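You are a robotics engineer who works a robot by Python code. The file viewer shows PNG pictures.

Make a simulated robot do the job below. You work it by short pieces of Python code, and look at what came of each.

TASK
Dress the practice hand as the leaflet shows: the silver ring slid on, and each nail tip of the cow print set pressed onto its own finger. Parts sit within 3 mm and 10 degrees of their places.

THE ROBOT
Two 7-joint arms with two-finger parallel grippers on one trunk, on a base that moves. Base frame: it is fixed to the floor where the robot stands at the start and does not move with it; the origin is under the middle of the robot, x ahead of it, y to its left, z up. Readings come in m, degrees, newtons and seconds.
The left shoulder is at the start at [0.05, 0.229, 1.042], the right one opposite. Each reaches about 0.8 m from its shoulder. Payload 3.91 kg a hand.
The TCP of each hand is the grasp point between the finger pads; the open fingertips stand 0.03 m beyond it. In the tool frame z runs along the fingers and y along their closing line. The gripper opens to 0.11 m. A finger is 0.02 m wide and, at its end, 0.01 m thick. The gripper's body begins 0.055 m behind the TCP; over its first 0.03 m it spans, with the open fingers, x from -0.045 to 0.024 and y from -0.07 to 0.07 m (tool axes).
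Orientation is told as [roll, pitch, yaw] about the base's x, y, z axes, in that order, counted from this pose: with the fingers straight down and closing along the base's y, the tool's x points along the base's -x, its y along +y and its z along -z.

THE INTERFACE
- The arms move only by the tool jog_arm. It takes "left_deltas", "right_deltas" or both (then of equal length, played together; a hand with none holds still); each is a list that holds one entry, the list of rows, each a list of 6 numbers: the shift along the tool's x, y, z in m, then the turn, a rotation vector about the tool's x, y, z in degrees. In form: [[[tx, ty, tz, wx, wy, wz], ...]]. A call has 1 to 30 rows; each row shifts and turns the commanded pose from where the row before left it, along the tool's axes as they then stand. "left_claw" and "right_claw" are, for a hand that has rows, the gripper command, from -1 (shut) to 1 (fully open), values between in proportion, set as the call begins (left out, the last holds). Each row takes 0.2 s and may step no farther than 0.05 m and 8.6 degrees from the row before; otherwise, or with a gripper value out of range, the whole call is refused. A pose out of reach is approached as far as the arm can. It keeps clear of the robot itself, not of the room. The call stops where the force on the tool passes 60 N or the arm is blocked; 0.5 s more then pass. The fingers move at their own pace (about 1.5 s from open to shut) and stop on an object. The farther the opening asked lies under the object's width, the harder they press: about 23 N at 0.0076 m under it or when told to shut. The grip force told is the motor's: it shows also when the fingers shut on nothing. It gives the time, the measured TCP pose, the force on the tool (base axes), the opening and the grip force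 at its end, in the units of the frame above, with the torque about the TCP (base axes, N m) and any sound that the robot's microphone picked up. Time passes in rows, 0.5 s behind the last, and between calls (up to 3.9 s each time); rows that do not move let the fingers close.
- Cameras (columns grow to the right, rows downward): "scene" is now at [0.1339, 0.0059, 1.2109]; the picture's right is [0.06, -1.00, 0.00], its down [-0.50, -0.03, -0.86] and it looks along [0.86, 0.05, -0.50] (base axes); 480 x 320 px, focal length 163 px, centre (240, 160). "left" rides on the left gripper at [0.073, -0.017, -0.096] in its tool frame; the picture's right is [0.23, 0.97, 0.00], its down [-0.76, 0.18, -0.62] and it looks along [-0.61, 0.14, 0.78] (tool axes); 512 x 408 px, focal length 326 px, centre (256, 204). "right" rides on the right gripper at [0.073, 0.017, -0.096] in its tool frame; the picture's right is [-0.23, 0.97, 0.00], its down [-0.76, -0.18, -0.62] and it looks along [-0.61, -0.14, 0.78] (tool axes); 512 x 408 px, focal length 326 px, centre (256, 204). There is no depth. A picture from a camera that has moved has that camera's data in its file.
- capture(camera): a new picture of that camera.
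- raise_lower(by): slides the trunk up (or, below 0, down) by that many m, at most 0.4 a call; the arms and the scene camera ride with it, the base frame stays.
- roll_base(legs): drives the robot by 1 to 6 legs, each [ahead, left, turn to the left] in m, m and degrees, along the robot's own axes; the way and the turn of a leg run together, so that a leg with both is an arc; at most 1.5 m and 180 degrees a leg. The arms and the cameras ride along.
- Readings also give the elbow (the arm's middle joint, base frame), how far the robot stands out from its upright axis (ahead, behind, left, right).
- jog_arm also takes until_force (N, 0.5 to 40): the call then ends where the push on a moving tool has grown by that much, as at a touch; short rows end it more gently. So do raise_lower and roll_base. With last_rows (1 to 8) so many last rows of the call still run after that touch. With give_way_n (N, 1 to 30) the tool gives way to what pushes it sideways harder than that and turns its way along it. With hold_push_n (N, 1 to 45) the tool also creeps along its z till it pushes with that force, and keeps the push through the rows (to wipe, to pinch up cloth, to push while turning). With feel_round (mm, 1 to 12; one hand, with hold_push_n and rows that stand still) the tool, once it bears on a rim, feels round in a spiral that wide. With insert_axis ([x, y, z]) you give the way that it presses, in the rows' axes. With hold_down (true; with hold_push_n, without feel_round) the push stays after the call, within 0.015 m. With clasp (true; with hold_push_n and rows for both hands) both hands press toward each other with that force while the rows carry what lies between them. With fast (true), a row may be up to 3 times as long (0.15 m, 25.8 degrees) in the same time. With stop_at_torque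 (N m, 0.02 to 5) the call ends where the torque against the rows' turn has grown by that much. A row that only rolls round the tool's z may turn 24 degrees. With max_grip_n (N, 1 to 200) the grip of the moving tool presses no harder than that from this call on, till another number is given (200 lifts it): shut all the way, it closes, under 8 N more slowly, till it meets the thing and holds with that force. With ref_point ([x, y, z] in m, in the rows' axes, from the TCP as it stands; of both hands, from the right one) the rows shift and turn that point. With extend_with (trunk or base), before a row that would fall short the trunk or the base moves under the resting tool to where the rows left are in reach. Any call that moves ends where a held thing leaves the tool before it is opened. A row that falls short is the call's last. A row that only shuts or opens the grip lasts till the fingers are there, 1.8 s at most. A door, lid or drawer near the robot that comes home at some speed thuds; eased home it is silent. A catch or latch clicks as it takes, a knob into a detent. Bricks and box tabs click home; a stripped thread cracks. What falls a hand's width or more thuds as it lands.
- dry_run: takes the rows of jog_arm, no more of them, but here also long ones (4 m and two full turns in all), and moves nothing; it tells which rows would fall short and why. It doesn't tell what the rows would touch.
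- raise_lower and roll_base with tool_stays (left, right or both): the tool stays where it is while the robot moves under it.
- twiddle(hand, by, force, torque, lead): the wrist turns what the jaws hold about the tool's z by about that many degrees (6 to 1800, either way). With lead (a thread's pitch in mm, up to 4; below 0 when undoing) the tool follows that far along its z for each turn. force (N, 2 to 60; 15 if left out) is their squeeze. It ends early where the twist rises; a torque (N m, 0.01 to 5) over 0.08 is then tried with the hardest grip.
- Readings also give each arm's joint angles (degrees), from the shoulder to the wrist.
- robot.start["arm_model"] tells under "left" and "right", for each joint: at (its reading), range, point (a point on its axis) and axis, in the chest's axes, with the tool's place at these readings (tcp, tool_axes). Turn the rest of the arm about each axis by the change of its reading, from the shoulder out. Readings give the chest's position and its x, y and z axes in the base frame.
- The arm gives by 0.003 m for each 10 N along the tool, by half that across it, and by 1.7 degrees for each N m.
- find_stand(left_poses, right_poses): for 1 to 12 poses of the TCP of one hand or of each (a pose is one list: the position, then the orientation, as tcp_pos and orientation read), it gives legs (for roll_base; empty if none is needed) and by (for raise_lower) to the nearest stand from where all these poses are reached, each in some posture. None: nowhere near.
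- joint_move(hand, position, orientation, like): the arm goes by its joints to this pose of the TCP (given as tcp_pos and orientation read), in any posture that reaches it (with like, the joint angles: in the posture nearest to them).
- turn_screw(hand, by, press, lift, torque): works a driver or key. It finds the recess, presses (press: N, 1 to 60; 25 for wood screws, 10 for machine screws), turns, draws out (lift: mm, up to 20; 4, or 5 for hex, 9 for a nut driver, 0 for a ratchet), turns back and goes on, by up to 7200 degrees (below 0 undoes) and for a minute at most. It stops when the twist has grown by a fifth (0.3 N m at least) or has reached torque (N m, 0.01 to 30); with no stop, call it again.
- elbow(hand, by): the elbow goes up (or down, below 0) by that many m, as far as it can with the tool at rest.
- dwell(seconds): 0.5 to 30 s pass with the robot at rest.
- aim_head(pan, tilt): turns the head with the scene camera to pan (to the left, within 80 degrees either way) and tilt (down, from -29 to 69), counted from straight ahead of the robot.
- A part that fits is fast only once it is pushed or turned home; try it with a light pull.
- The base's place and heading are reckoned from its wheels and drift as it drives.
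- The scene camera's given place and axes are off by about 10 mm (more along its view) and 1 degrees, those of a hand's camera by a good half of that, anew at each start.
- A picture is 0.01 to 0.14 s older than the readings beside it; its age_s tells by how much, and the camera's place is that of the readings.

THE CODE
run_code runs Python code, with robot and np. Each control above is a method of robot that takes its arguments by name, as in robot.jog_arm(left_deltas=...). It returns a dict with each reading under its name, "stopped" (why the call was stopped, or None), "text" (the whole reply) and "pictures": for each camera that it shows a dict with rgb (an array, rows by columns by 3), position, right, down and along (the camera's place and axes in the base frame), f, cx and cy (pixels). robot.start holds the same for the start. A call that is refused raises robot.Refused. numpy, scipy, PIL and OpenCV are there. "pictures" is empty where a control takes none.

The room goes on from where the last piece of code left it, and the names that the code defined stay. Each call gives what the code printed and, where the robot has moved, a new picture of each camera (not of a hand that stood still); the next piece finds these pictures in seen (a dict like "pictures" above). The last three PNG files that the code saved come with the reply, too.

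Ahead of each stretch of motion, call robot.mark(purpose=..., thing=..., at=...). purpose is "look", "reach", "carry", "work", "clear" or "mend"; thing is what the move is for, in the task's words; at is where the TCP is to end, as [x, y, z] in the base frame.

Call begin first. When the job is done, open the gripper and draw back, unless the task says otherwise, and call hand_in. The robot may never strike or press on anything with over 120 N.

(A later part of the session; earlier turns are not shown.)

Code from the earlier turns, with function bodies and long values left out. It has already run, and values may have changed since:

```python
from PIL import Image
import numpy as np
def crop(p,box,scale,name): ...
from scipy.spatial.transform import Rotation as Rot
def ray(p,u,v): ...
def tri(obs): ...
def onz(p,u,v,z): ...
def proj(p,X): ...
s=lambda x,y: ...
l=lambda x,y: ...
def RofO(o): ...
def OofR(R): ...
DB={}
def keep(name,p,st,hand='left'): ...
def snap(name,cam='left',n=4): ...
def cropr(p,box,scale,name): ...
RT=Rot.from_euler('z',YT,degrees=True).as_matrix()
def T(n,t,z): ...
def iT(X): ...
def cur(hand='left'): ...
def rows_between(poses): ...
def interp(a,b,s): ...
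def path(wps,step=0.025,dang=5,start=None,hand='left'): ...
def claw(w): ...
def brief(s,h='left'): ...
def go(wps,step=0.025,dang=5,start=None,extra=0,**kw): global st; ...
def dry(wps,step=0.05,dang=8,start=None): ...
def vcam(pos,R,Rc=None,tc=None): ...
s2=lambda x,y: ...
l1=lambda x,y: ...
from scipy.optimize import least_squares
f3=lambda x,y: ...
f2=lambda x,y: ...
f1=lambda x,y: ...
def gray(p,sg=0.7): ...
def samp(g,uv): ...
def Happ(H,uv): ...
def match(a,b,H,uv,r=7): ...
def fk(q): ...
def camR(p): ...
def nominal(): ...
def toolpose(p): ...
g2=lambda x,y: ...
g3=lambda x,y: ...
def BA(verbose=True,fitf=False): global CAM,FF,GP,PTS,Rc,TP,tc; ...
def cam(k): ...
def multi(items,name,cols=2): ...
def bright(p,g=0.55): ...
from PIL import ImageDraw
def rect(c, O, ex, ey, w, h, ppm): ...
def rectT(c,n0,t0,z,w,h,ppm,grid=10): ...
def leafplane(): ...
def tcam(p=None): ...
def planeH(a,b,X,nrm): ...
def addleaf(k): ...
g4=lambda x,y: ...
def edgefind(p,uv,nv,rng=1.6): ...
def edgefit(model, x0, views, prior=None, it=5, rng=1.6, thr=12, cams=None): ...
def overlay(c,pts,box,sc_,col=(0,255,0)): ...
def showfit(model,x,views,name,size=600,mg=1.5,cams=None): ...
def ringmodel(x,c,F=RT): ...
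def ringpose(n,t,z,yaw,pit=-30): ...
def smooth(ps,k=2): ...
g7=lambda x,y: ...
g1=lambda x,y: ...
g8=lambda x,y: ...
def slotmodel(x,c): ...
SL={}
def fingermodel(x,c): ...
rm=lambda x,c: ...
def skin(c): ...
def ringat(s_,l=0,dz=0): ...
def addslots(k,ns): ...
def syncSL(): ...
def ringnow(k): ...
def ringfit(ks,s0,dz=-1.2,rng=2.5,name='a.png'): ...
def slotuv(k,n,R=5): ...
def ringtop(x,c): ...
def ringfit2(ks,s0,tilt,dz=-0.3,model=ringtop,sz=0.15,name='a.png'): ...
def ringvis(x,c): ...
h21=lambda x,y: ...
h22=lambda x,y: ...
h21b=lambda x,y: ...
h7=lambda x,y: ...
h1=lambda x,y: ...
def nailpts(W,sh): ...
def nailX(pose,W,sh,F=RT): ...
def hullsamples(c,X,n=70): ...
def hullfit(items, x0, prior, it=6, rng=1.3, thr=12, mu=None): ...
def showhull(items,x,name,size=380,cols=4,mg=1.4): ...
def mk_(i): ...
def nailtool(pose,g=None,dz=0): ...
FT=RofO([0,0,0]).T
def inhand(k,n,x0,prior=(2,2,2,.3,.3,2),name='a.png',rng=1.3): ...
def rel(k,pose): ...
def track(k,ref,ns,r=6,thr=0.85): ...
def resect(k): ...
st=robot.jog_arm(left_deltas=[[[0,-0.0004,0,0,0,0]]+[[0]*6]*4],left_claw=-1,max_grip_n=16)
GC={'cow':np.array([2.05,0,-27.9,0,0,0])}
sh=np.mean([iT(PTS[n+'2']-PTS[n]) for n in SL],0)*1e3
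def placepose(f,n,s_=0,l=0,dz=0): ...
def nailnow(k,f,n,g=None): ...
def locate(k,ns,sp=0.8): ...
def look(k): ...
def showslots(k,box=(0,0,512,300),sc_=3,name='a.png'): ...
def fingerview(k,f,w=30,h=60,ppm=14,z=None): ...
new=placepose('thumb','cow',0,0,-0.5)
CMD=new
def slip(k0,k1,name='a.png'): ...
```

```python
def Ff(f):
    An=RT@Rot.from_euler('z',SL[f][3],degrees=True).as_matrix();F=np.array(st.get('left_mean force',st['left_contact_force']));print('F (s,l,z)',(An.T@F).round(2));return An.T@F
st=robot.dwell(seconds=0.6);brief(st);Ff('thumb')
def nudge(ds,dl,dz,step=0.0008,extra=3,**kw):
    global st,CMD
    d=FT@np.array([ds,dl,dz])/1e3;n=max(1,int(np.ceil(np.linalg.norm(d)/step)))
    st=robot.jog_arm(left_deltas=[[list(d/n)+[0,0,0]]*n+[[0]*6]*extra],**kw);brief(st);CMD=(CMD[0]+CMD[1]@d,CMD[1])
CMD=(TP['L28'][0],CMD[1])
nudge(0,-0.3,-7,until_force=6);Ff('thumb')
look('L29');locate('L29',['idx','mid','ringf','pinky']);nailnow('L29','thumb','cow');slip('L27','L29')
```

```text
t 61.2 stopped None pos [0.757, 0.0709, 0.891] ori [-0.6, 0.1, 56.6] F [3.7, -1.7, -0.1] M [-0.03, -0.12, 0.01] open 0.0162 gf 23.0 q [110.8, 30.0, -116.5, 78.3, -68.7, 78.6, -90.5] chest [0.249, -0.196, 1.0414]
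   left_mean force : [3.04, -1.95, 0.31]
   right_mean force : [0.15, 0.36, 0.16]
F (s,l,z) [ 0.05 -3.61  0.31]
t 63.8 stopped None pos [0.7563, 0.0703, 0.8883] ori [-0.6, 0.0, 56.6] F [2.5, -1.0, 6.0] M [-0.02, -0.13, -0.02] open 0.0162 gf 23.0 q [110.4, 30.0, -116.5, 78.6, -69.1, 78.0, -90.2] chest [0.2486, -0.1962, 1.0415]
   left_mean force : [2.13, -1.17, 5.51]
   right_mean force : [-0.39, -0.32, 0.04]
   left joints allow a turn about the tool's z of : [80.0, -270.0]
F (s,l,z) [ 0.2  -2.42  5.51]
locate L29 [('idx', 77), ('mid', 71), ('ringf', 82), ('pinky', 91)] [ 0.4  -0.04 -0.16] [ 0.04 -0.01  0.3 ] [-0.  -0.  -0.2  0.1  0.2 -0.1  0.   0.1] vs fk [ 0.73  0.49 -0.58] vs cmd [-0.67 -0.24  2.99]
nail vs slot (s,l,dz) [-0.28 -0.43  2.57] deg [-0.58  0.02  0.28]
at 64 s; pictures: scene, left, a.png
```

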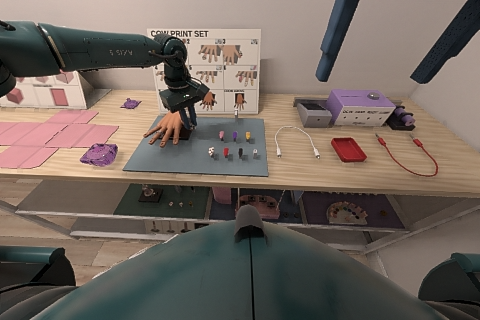

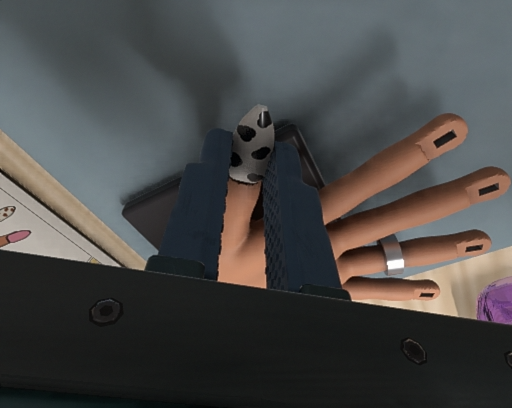

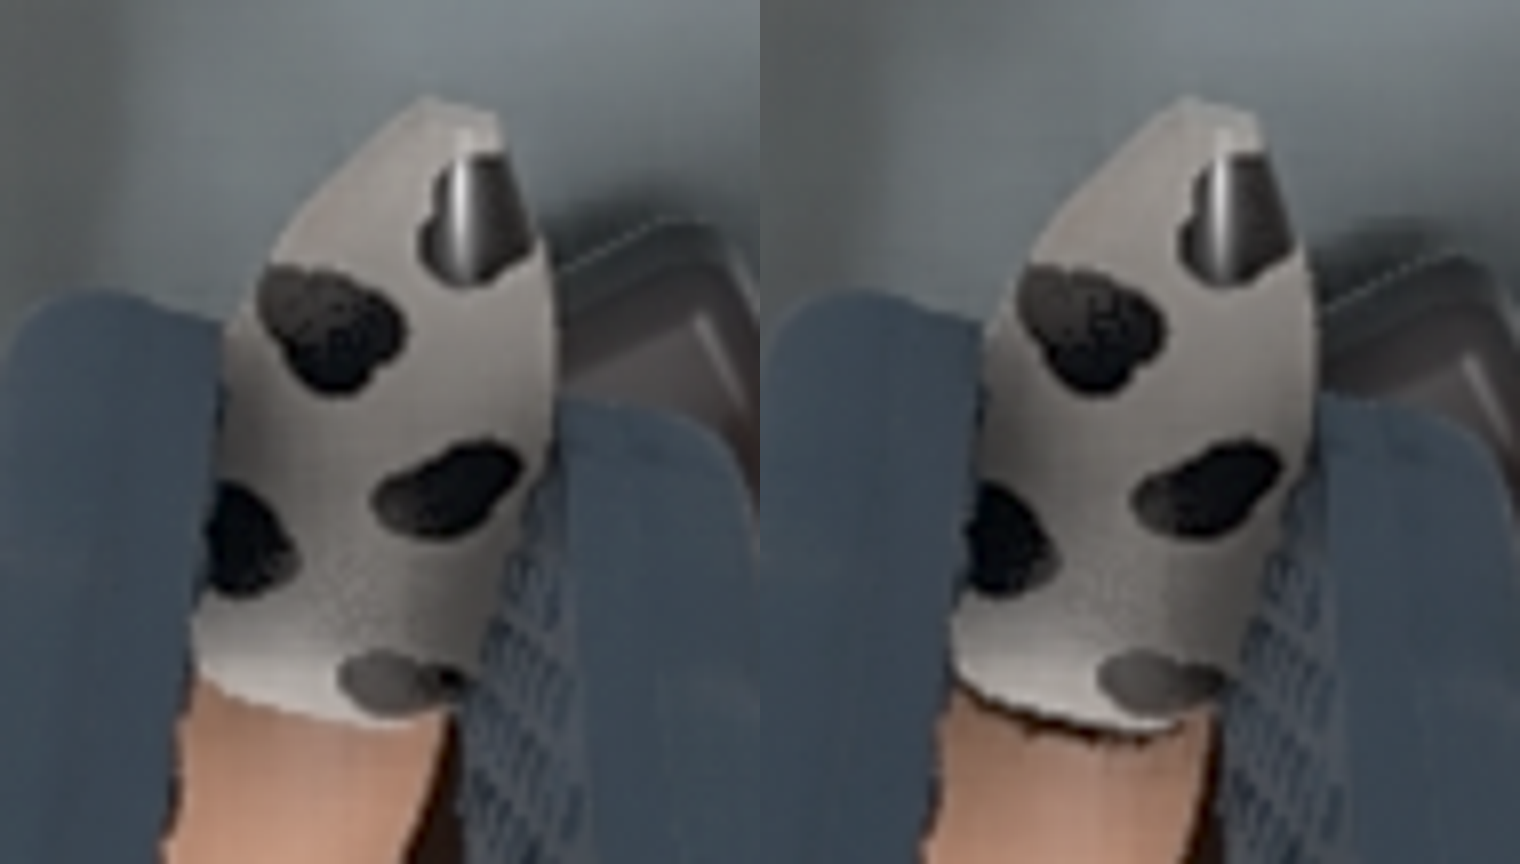

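```python
nudge(0,-0.6,-3,until_force=9);Ff('thumb')
look('L30');locate('L30',['idx','mid','ringf','pinky']);nailnow('L30','thumb','cow');slip('L29','L30')
```

```text
t 65.4 stopped None pos [0.7576, 0.0708, 0.8872] ori [-0.4, 0.1, 56.7] F [-0.6, -0.6, 10.0] M [0.05, -0.02, 0.02] open 0.0162 gf 23.2 q [110.2, 29.9, -116.5, 78.3, -69.1, 78.2, -90.3] chest [0.2473, -0.1961, 1.0404]
   left_mean force : [-0.54, -0.85, 10.03]
   right_mean force : [0.18, 0.04, 0.08]
   left joints allow a turn about the tool's z of : [80.0, -270.0]
F (s,l,z) [-1.01 -0.02 10.03]
locate L30 [('idx', 76), ('mid', 70), ('ringf', 79), ('pinky', 89)] [-0.25 -0.12 -0.06] [ 0.02 -0.    0.27] [-0.1  0.  -0.   0.   0.1 -0.1  0.   0.1] vs fk [ 0.66 -0.25 -0.02] vs cmd [-0.9   0.15  5.35]
nail vs slot (s,l,dz) [-0.18 -0.5   1.93] deg [-0.36  0.07  0.32]
at 65 s; pictures: scene, a.png
```

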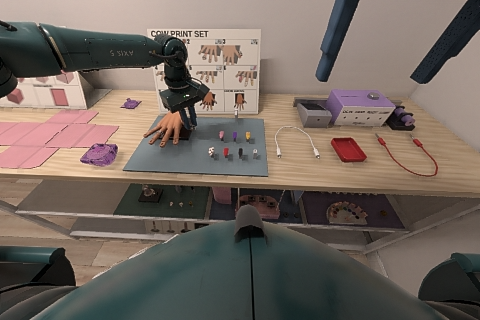

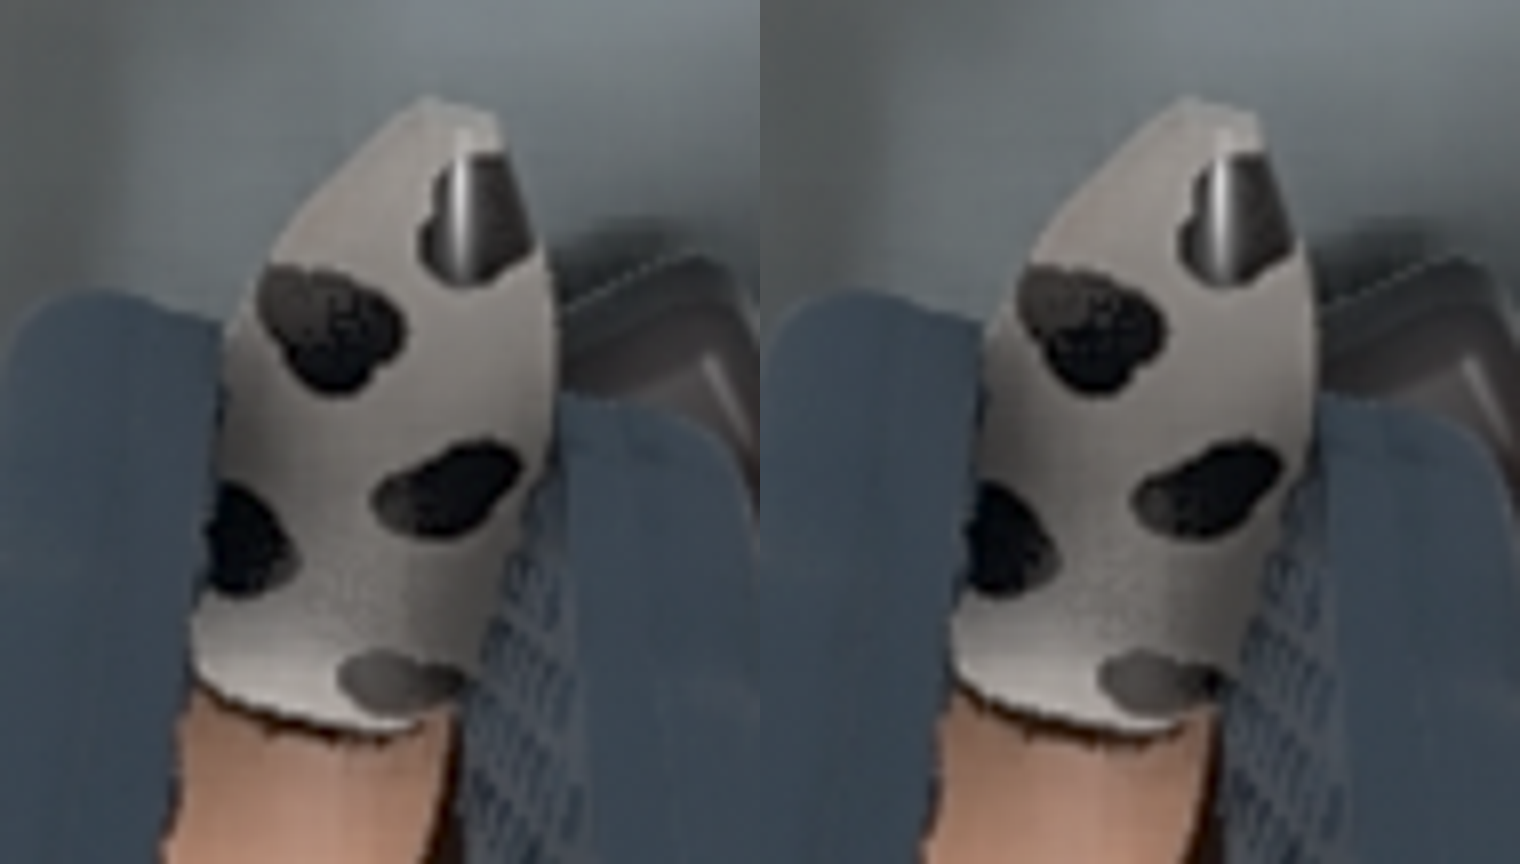

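```python
nudge(-0.2,0,-3,until_force=10);Ff('thumb')
look('L31');locate('L31',['idx','mid','ringf','pinky']);nailnow('L31','thumb','cow');slip('L30','L31')
for k in ['L27','L28','L29','L30','L31']:print(k,[slotuv(k,n)[0].round(2).tolist() for n in ['idx','mid','ringf','pinky']],toolpose(DB[k])[0][2],fk(DB[k]['q'])[0][2])
```

```text
t 67.0 stopped None pos [0.7575, 0.0707, 0.8872] ori [-0.4, -0.2, 56.7] F [0.4, 1.6, 14.9] M [0.1, 0.07, -0.05] open 0.0162 gf 22.8 q [110.2, 29.8, -116.5, 78.4, -69.4, 78.1, -90.1] chest [0.2471, -0.1961, 1.0404]
   left_mean force : [0.91, 1.41, 15.28]
   right_mean force : [0.13, -0.46, 0.13]
   left joints allow a turn about the tool's z of : [80.0, -270.0]
F (s,l,z) [ 1.68  0.02 15.28]
locate L31 [('idx', 80), ('mid', 75), ('ringf', 84), ('pinky', 95)] [ 0.01  0.27 -0.67] [ 0.   -0.01  0.24] [-0.   0.  -0.1  0.   0.1 -0.1  0.   0. ] vs fk [0.13 0.27 0.08] vs cmd [-0.93  0.25  8.24]
nail vs slot (s,l,dz) [-0.18 -0.41  1.82] deg [-0.4  -0.23  0.3 ]
L27 [[438.45, 131.93], [481.45, 181.14], [468.17, 239.36], [423.09, 286.06]] 0.8936350351282792 0.8935347722638164
L28 [[440.96, 133.15], [484.35, 183.07], [470.69, 241.81], [424.71, 288.87]] 0.8913642188823626 0.8925669067187486
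L29 [[444.88, 139.14], [488.89, 189.52], [474.19, 248.37], [426.92, 295.05]] 0.8877781288575316 0.8881940165659857
L30 [[445.45, 139.38], [489.11, 189.82], [474.47, 248.63], [427.12, 295.34]] 0.8870398606797945 0.8869997333385404
L31 [[445.61, 139.55], [489.29, 189.99], [474.46, 248.62], [427.0, 295.09]] 0.8875324099702014 0.8867838488392863
at 67 s; pictures: scene, a.png
```

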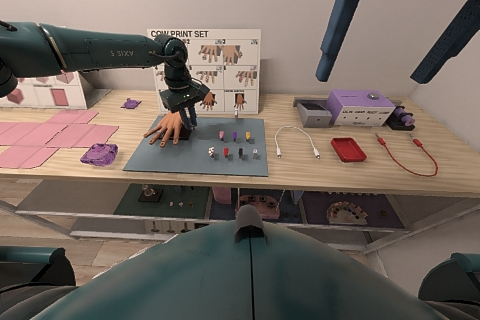

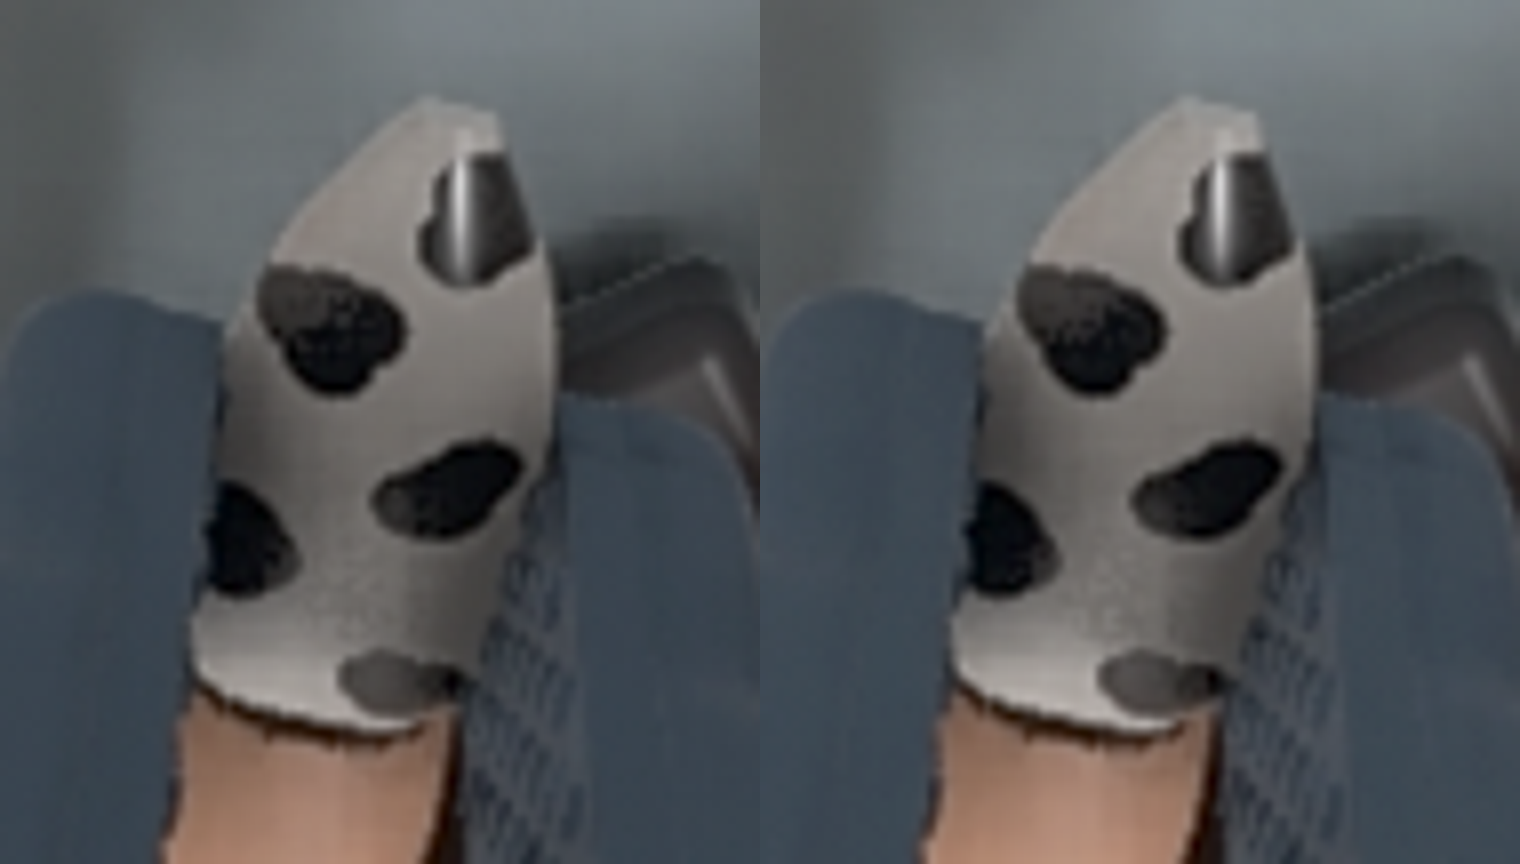

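```python
def shiftof(k0,k1,pts,r=5):
    return np.array([match(k0,k1,np.eye(3),np.array(q,float),r=r)[0]-q for q in pts]).round(2).tolist()
for k in ['L26','L28','L29','L30','L31']:print(k,shiftof('L27',k,[(247,136),(260,154),(262,107),(212,131),(286,144)]))
c=cam('L25');c['rgb']=bright(c,.7)['rgb']
def postpts(n0,t0,zs):
    A=Rot.from_euler('z',-1.3,degrees=True).as_matrix()
    return np.array([T(*(np.array([n0,t0,z])+A@np.array([a,b,0])))/1e3 for z in zs for a,b in [(-7.1,-5.1),(-7.1,0),(-7.1,5.1),(7.1,-5.1),(7.1,5.1)]])
overlay(c,postpts(665.8,-272.2,[808.4,836.4,838.4]),(225,78,280,125),20).save('a.png')
snap('R2','right');snap('S2','scene')
multi([(DB['R1'],(345,85,415,145),11),(DB['R2'],(345,85,415,145),11)],'b.png')
crop(DB['S2'],(170,100,270,170),14,'c.png')
```

```text
L26 [[-0.03, -0.05], [0.01, -0.02], [0.32, -0.72], [-1.91, -0.18], [5.86, 0.15]]
L28 [[-0.05, -0.05], [-0.07, 0.0], [0.0, -0.04], [0.13, 0.1], [0.34, 0.12]]
L29 [[-0.04, -0.02], [-0.1, 0.02], [-0.07, -0.09], [-0.28, 0.11], [3.34, 2.31]]
L30 [[-0.02, -0.13], [-0.07, 0.01], [-0.04, -0.09], [-0.09, 0.07], [3.57, 2.48]]
L31 [[0.0, -0.08], [0.04, -0.02], [-0.06, -0.17], [-0.13, 0.02], [3.46, 2.23]]
at 67 s; pictures: a.png, b.png, c.png
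```

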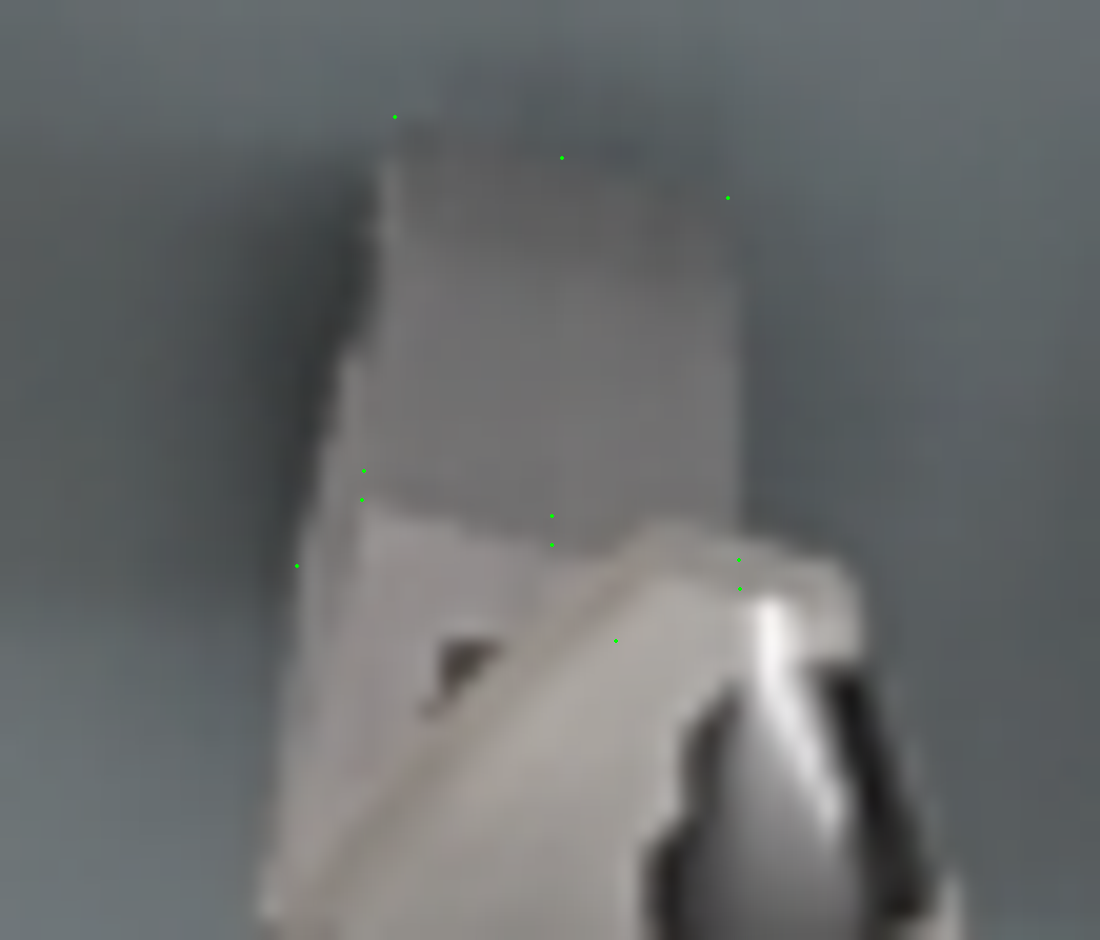

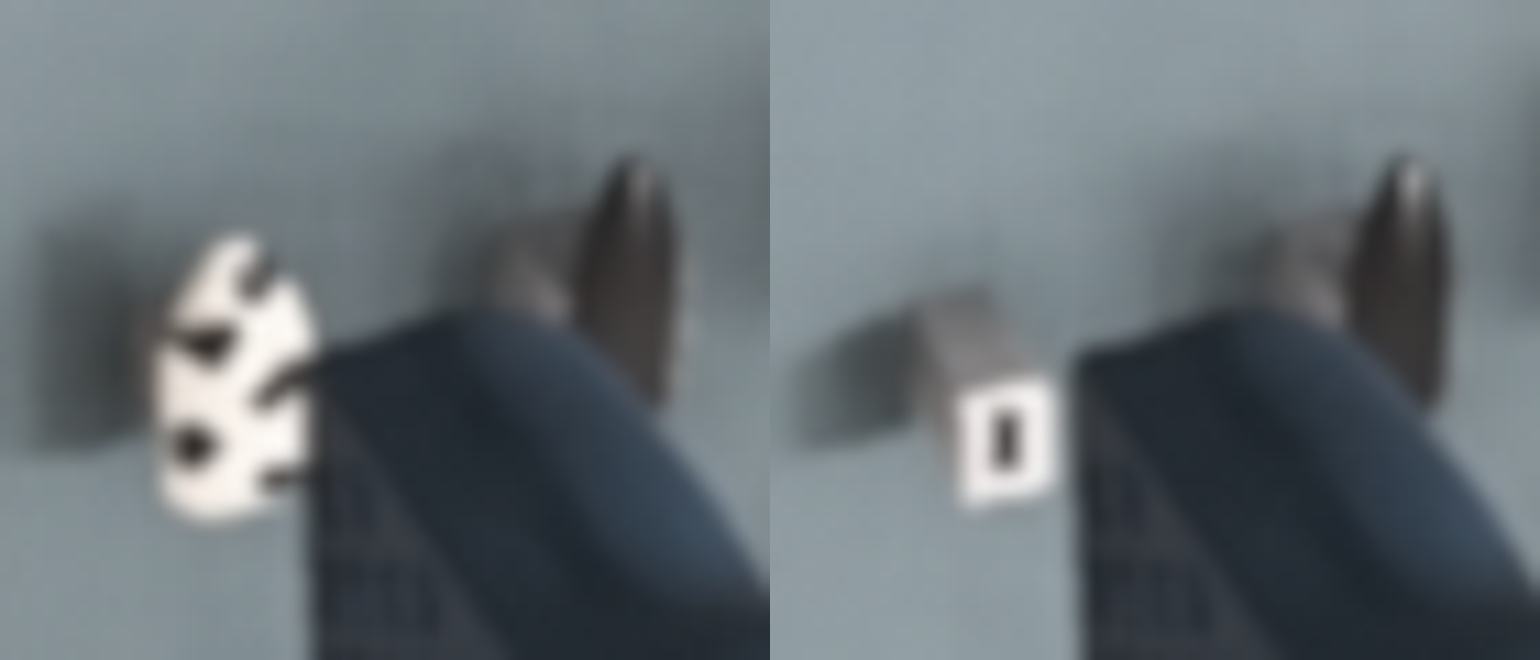

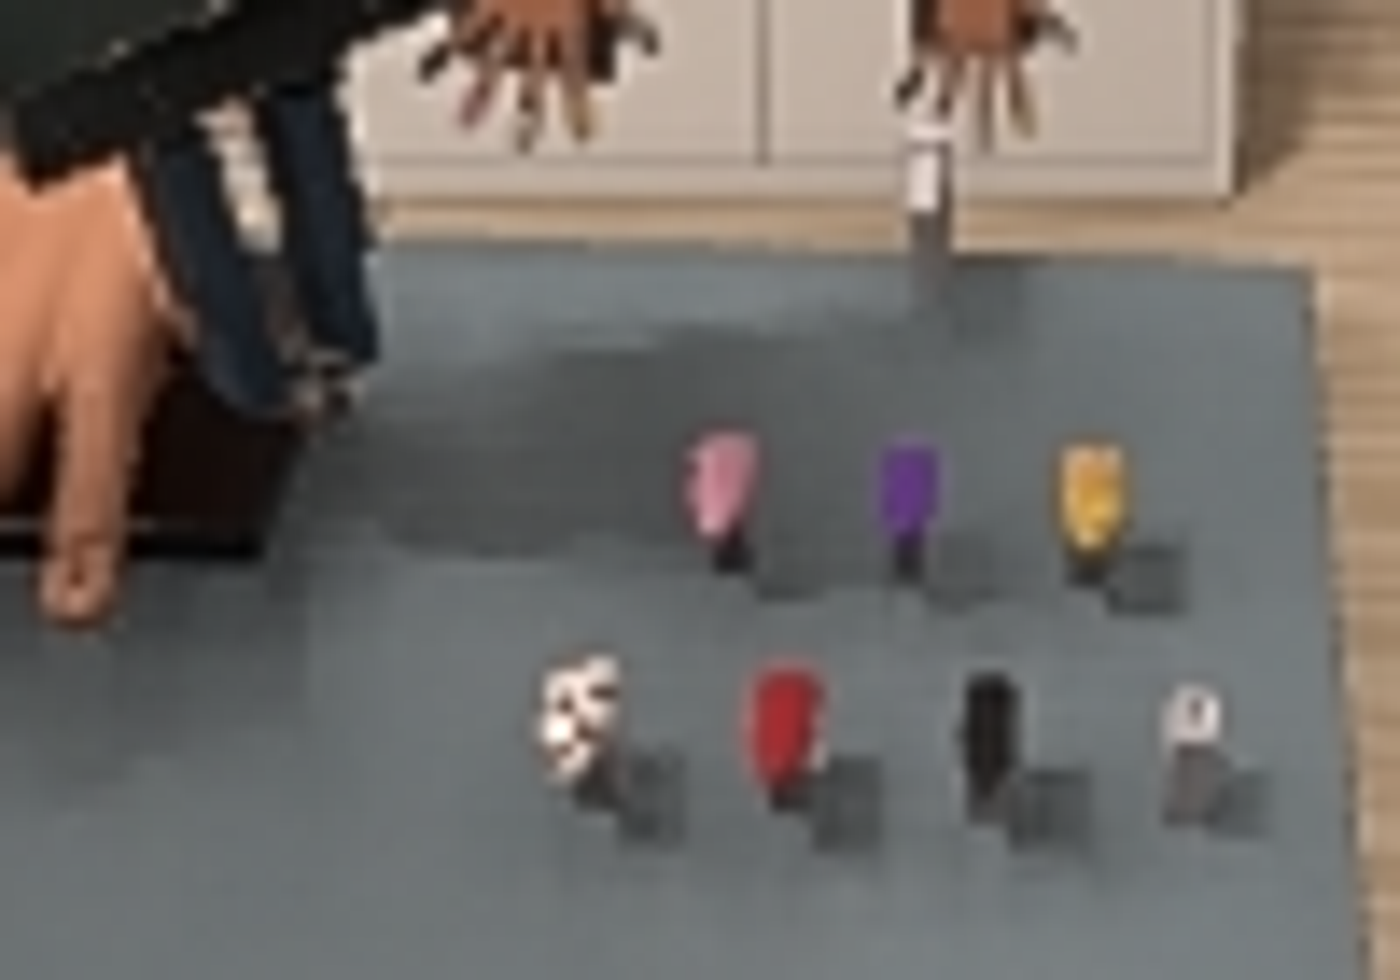

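```python
robot.mark(purpose="mend",thing="black cow print nail tip",at=list(TP['L31'][0]+[0,0,0.0023]))
nudge(0,0,7.5,step=0.002,extra=2);Ff('thumb')
look('L32');locate('L32',['idx','mid','ringf','pinky']);nailnow('L32','thumb','cow')
st=robot.jog_arm(left_deltas=[[[0]*6]],left_claw=claw(0.0215));brief(st)
look('L33');locate('L33',['idx','mid','ringf','pinky']);nailnow('L33','thumb','cow')
print(shiftof('L27','L33',[(247,136),(260,154),(262,107)]))
slip('L32','L33')
```

```text
t 68.3 stopped None pos [0.7575, 0.0708, 0.8872] ori [-0.4, 0.0, 56.8] F [3.8, -0.3, 2.5] M [0.01, -0.09, 0.0] open 0.0162 gf 22.9 q [110.3, 29.9, -116.4, 78.5, -69.3, 78.2, -90.1] chest [0.2477, -0.1959, 1.0415]
   left_mean force : [2.76, -0.3, 2.98]
   right_mean force : [-0.11, 0.01, -0.3]
   left joints allow a turn about the tool's z of : [80.0, -270.0]
F (s,l,z) [ 1.27 -2.47  2.98]
locate L32 [('idx', 77), ('mid', 73), ('ringf', 81), ('pinky', 93)] [ 1.13 -0.14 -0.24] [ 0.02 -0.01  0.21] [-0.1 -0.  -0.   0.   0.1 -0.1  0.   0.1] vs fk [ 0.71  0.39 -0.88] vs cmd [-0.82  0.27  0.98]
nail vs slot (s,l,dz) [-0.19 -0.49  2.05] deg [-0.41 -0.03  0.33]
t 68.9 stopped None pos [0.7554, 0.0719, 0.8851] ori [-0.4, 0.0, 56.8] F [0.2, -0.1, 0.2] M [0.0, 0.0, 0.0] open 0.0217 gf 0.5 q [110.2, 30.2, -116.5, 79.0, -69.5, 78.0, -89.9] chest [0.2477, -0.1958, 1.0415]
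   left_mean force : [1.73, -0.09, 1.8]
   right_mean force : [-0.31, -0.18, 0.18]
   left joints allow a turn about the tool's z of : [80.0, -270.0]
locate L33 [('idx', 76), ('mid', 74), ('ringf', 80), ('pinky', 91)] [0.25 0.04 0.52] [0.05 0.   0.21] [-0.1 -0.1 -0.1  0.1  0.2 -0.1  0.   0.1] vs fk [ 1.03  0.46 -0.55] vs cmd [-2.02  1.38 -0.91]
nail vs slot (s,l,dz) [-0.19  1.15  0.17] deg [-0.4  -0.06  0.33]
[[-4.22, 1.09], [-3.74, 1.17], [-4.25, 0.98]]
at 69 s; pictures: scene, left, a.png
```

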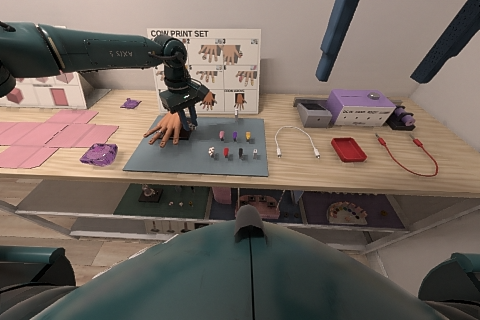

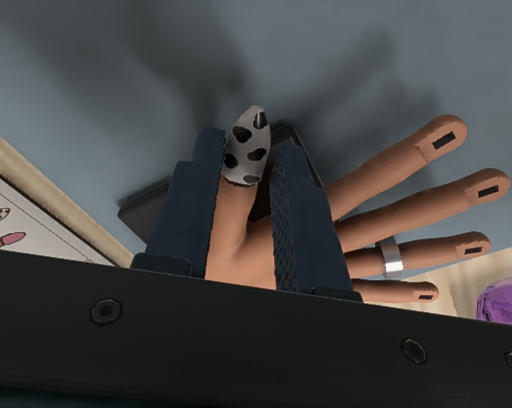

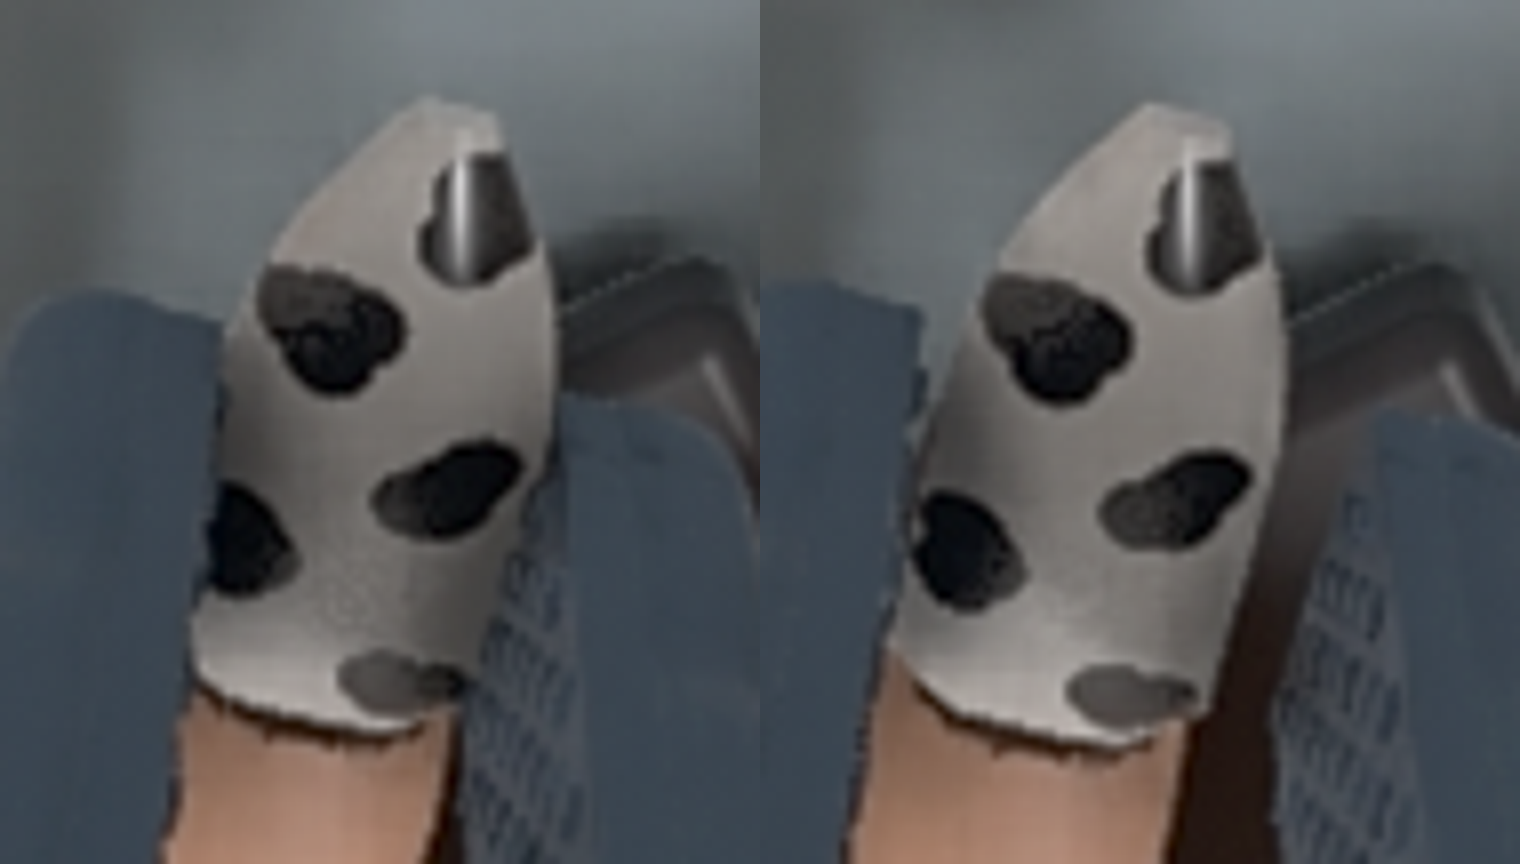

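```python
CMD=(TP['L33'][0],CMD[1])
nudge(0,-1.55,4.1,step=0.002,extra=1)
look('L34');locate('L34',['idx','mid','ringf','pinky']);nailnow('L34','thumb','cow')
st=robot.jog_arm(left_deltas=[[[0]*6]*3],left_claw=-1,max_grip_n=20);brief(st);Ff('thumb')
look('L35');locate('L35',['idx','mid','ringf','pinky']);nailnow('L35','thumb','cow')
print(shiftof('L27','L35',[(247,136),(260,154),(262,107)]))
slip('L34','L35')
```

```text
t 69.8 stopped None pos [0.7574, 0.0708, 0.8888] ori [-0.4, 0.0, 56.8] F [1.0, -0.3, 0.5] M [-0.01, -0.01, 0.01] open 0.0216 gf 0.0 q [110.4, 29.9, -116.2, 78.3, -69.2, 78.5, -90.2] chest [0.2477, -0.1958, 1.0416]
   left joints allow a turn about the tool's z of : [80.0, -270.0]
locate L34 [('idx', 76), ('mid', 72), ('ringf', 83), ('pinky', 92)] [ 0.42 -0.34  0.07] [ 0.04 -0.01  0.2 ] [-0.1 -0.  -0.1  0.   0.1 -0.1  0.   0.1] vs fk [ 0.72  0.46 -0.89] vs cmd [0.53 0.15 0.01]
nail vs slot (s,l,dz) [ 0.25 -0.67  4.28] deg [-0.38  0.01  0.35]
t 71.0 stopped None pos [0.7572, 0.0707, 0.8889] ori [-0.2, 0.0, 56.6] F [-1.2, 1.9, 0.3] M [0.06, 0.03, 0.04] open 0.0161 gf 17.4 q [110.5, 29.8, -116.3, 78.3, -69.2, 78.7, -90.1] chest [0.2476, -0.1956, 1.0416]
   left_mean force : [-0.71, 1.03, 0.01]
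   right_mean force : [-0.14, 0.15, -0.18]
   left joints allow a turn about the tool's z of : [80.0, -270.0]
F (s,l,z) [0.47 1.16 0.01]
locate L35 [('idx', 78), ('mid', 72), ('ringf', 79), ('pinky', 83)] [ 0.03 -0.07  0.18] [ 0.03 -0.    0.35] [-0.1  0.  -0.   0.   0.2 -0.1  0.   0.1] vs fk [ 0.99  0.14 -1.08] vs cmd [0.4  0.04 0.15]
nail vs slot (s,l,dz) [ 0.11 -0.55  4.42] deg [-0.18 -0.06  0.38]
[[0.44, -3.5], [0.16, -3.65], [-0.3, -3.26]]
at 71 s; pictures: scene, left, a.png
```

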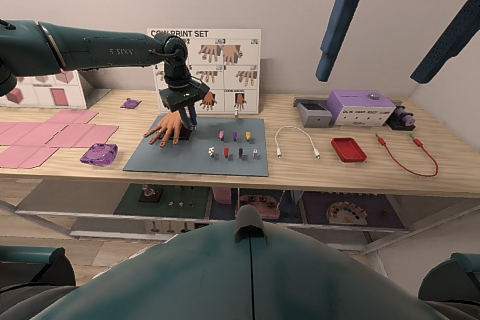

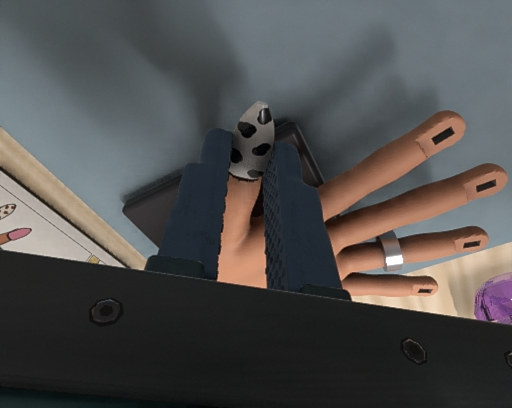

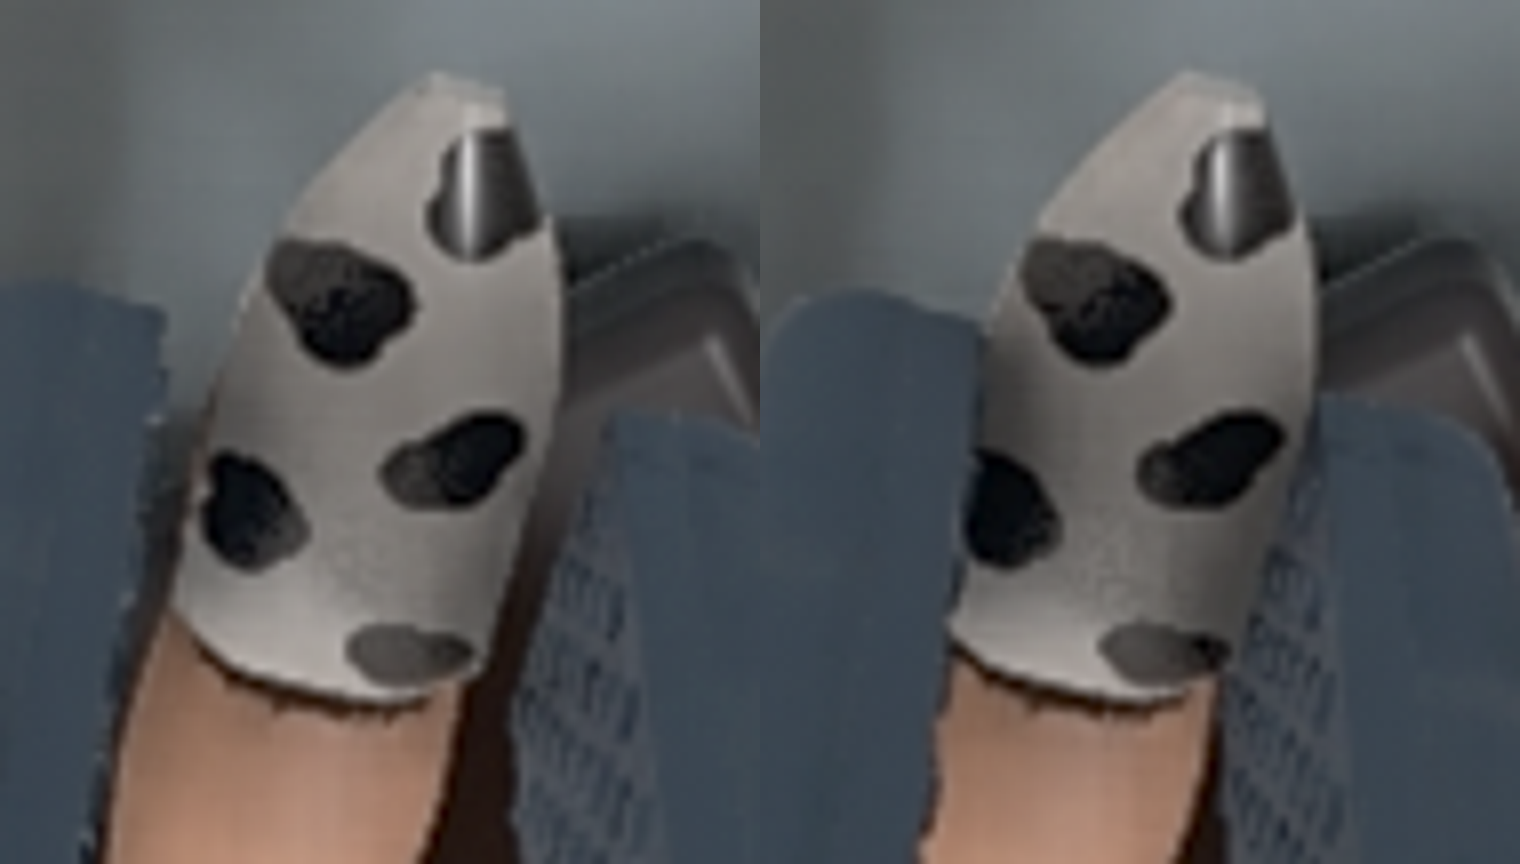

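```python
GC['cow']=np.array([1.75,0,-30.3,0,0,0])
CMD=(TP['L35'][0],CMD[1])
robot.mark(purpose="work",thing="black cow print nail tip",at=list(TP['L35'][0]-[0,0,0.002]))
nudge(0,0.3,-6,step=0.001,until_force=12,max_grip_n=23);Ff('thumb')
look('L36');locate('L36',['idx','mid','ringf','pinky']);nailnow('L36','thumb','cow')
print(shiftof('L35','L36',[(247,132),(260,150),(262,104)]))
slip('L35','L36')
```

```text
t 73.2 stopped None pos [0.7573, 0.0706, 0.8873] ori [-0.2, 0.0, 56.6] F [-4.6, 3.7, 7.5] M [0.07, 0.11, 0.01] open 0.0161 gf 17.9 q [110.1, 29.6, -116.3, 78.1, -69.4, 78.6, -90.1] chest [0.246, -0.1957, 1.0412]
   left_mean force : [-4.28, 3.04, 7.07]
   right_mean force : [-0.22, 0.09, 0.3]
   left joints allow a turn about the tool's z of : [80.0, -270.0]
   heard : snap
F (s,l,z) [0.18 5.25 7.07]
locate L36 [('idx', 72), ('mid', 70), ('ringf', 80), ('pinky', 87)] [ 0.65  0.47 -0.01] [ 0.03 -0.01  0.35] [-0.1 -0.  -0.1  0.1  0.2 -0.1  0.   0. ] vs fk [0.39 0.5  0.27] vs cmd [-0.01 -0.37  4.22]
nail vs slot (s,l,dz) [-0.46 -0.52  0.24] deg [-0.2  -0.08  0.37]
[[0.13, -0.04], [0.13, 0.1], [0.25, 0.1]]
at 73 s; pictures: scene, a.png
```

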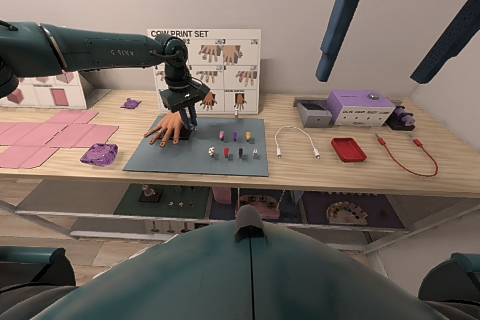

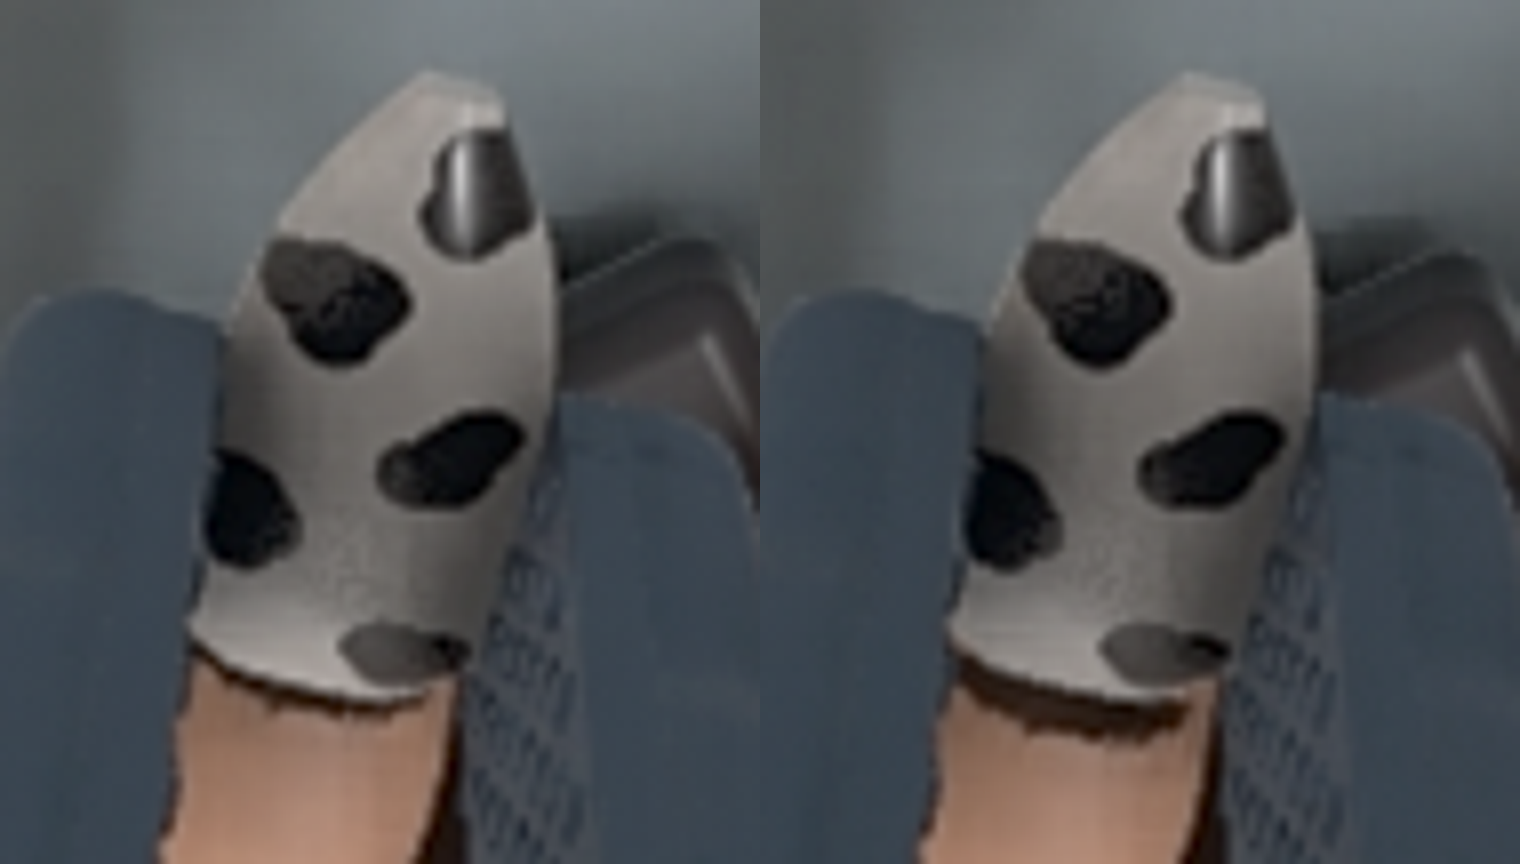

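```python
nudge(0,0,5.4,step=0.0014,extra=3);Ff('thumb')
look('L37');locate('L37',['idx','mid','ringf','pinky']);nailnow('L37','thumb','cow')
print(shiftof('L35','L37',[(247,132),(260,150),(262,104)]))
slip('L36','L37')
```

```text
t 74.7 stopped None pos [0.7573, 0.0706, 0.8874] ori [-0.2, 0.0, 56.6] F [0.0, 1.7, 0.6] M [0.07, 0.01, -0.02] open 0.0161 gf 17.6 q [110.2, 29.8, -116.2, 78.4, -69.4, 78.6, -90.0] chest [0.2476, -0.196, 1.0402]
   left_mean force : [-0.75, 2.48, 0.04]
   right_mean force : [-0.02, 0.06, -0.09]
   left joints allow a turn about the tool's z of : [80.0, -270.0]
F (s,l,z) [1.66 1.99 0.04]
locate L37 [('idx', 72), ('mid', 71), ('ringf', 86), ('pinky', 90)] [ 0.64  0.49 -0.05] [ 0.03 -0.01  0.32] [-0.  -0.  -0.1  0.1  0.2 -0.1  0.1  0.1] vs fk [ 1.2   0.52 -0.57] vs cmd [-0.05 -0.36 -1.17]
nail vs slot (s,l,dz) [-0.47 -0.49  0.25] deg [-0.21 -0.09  0.33]
[[0.06, -0.06], [0.11, 0.09], [0.02, 0.1]]
at 75 s; pictures: scene, a.png
```

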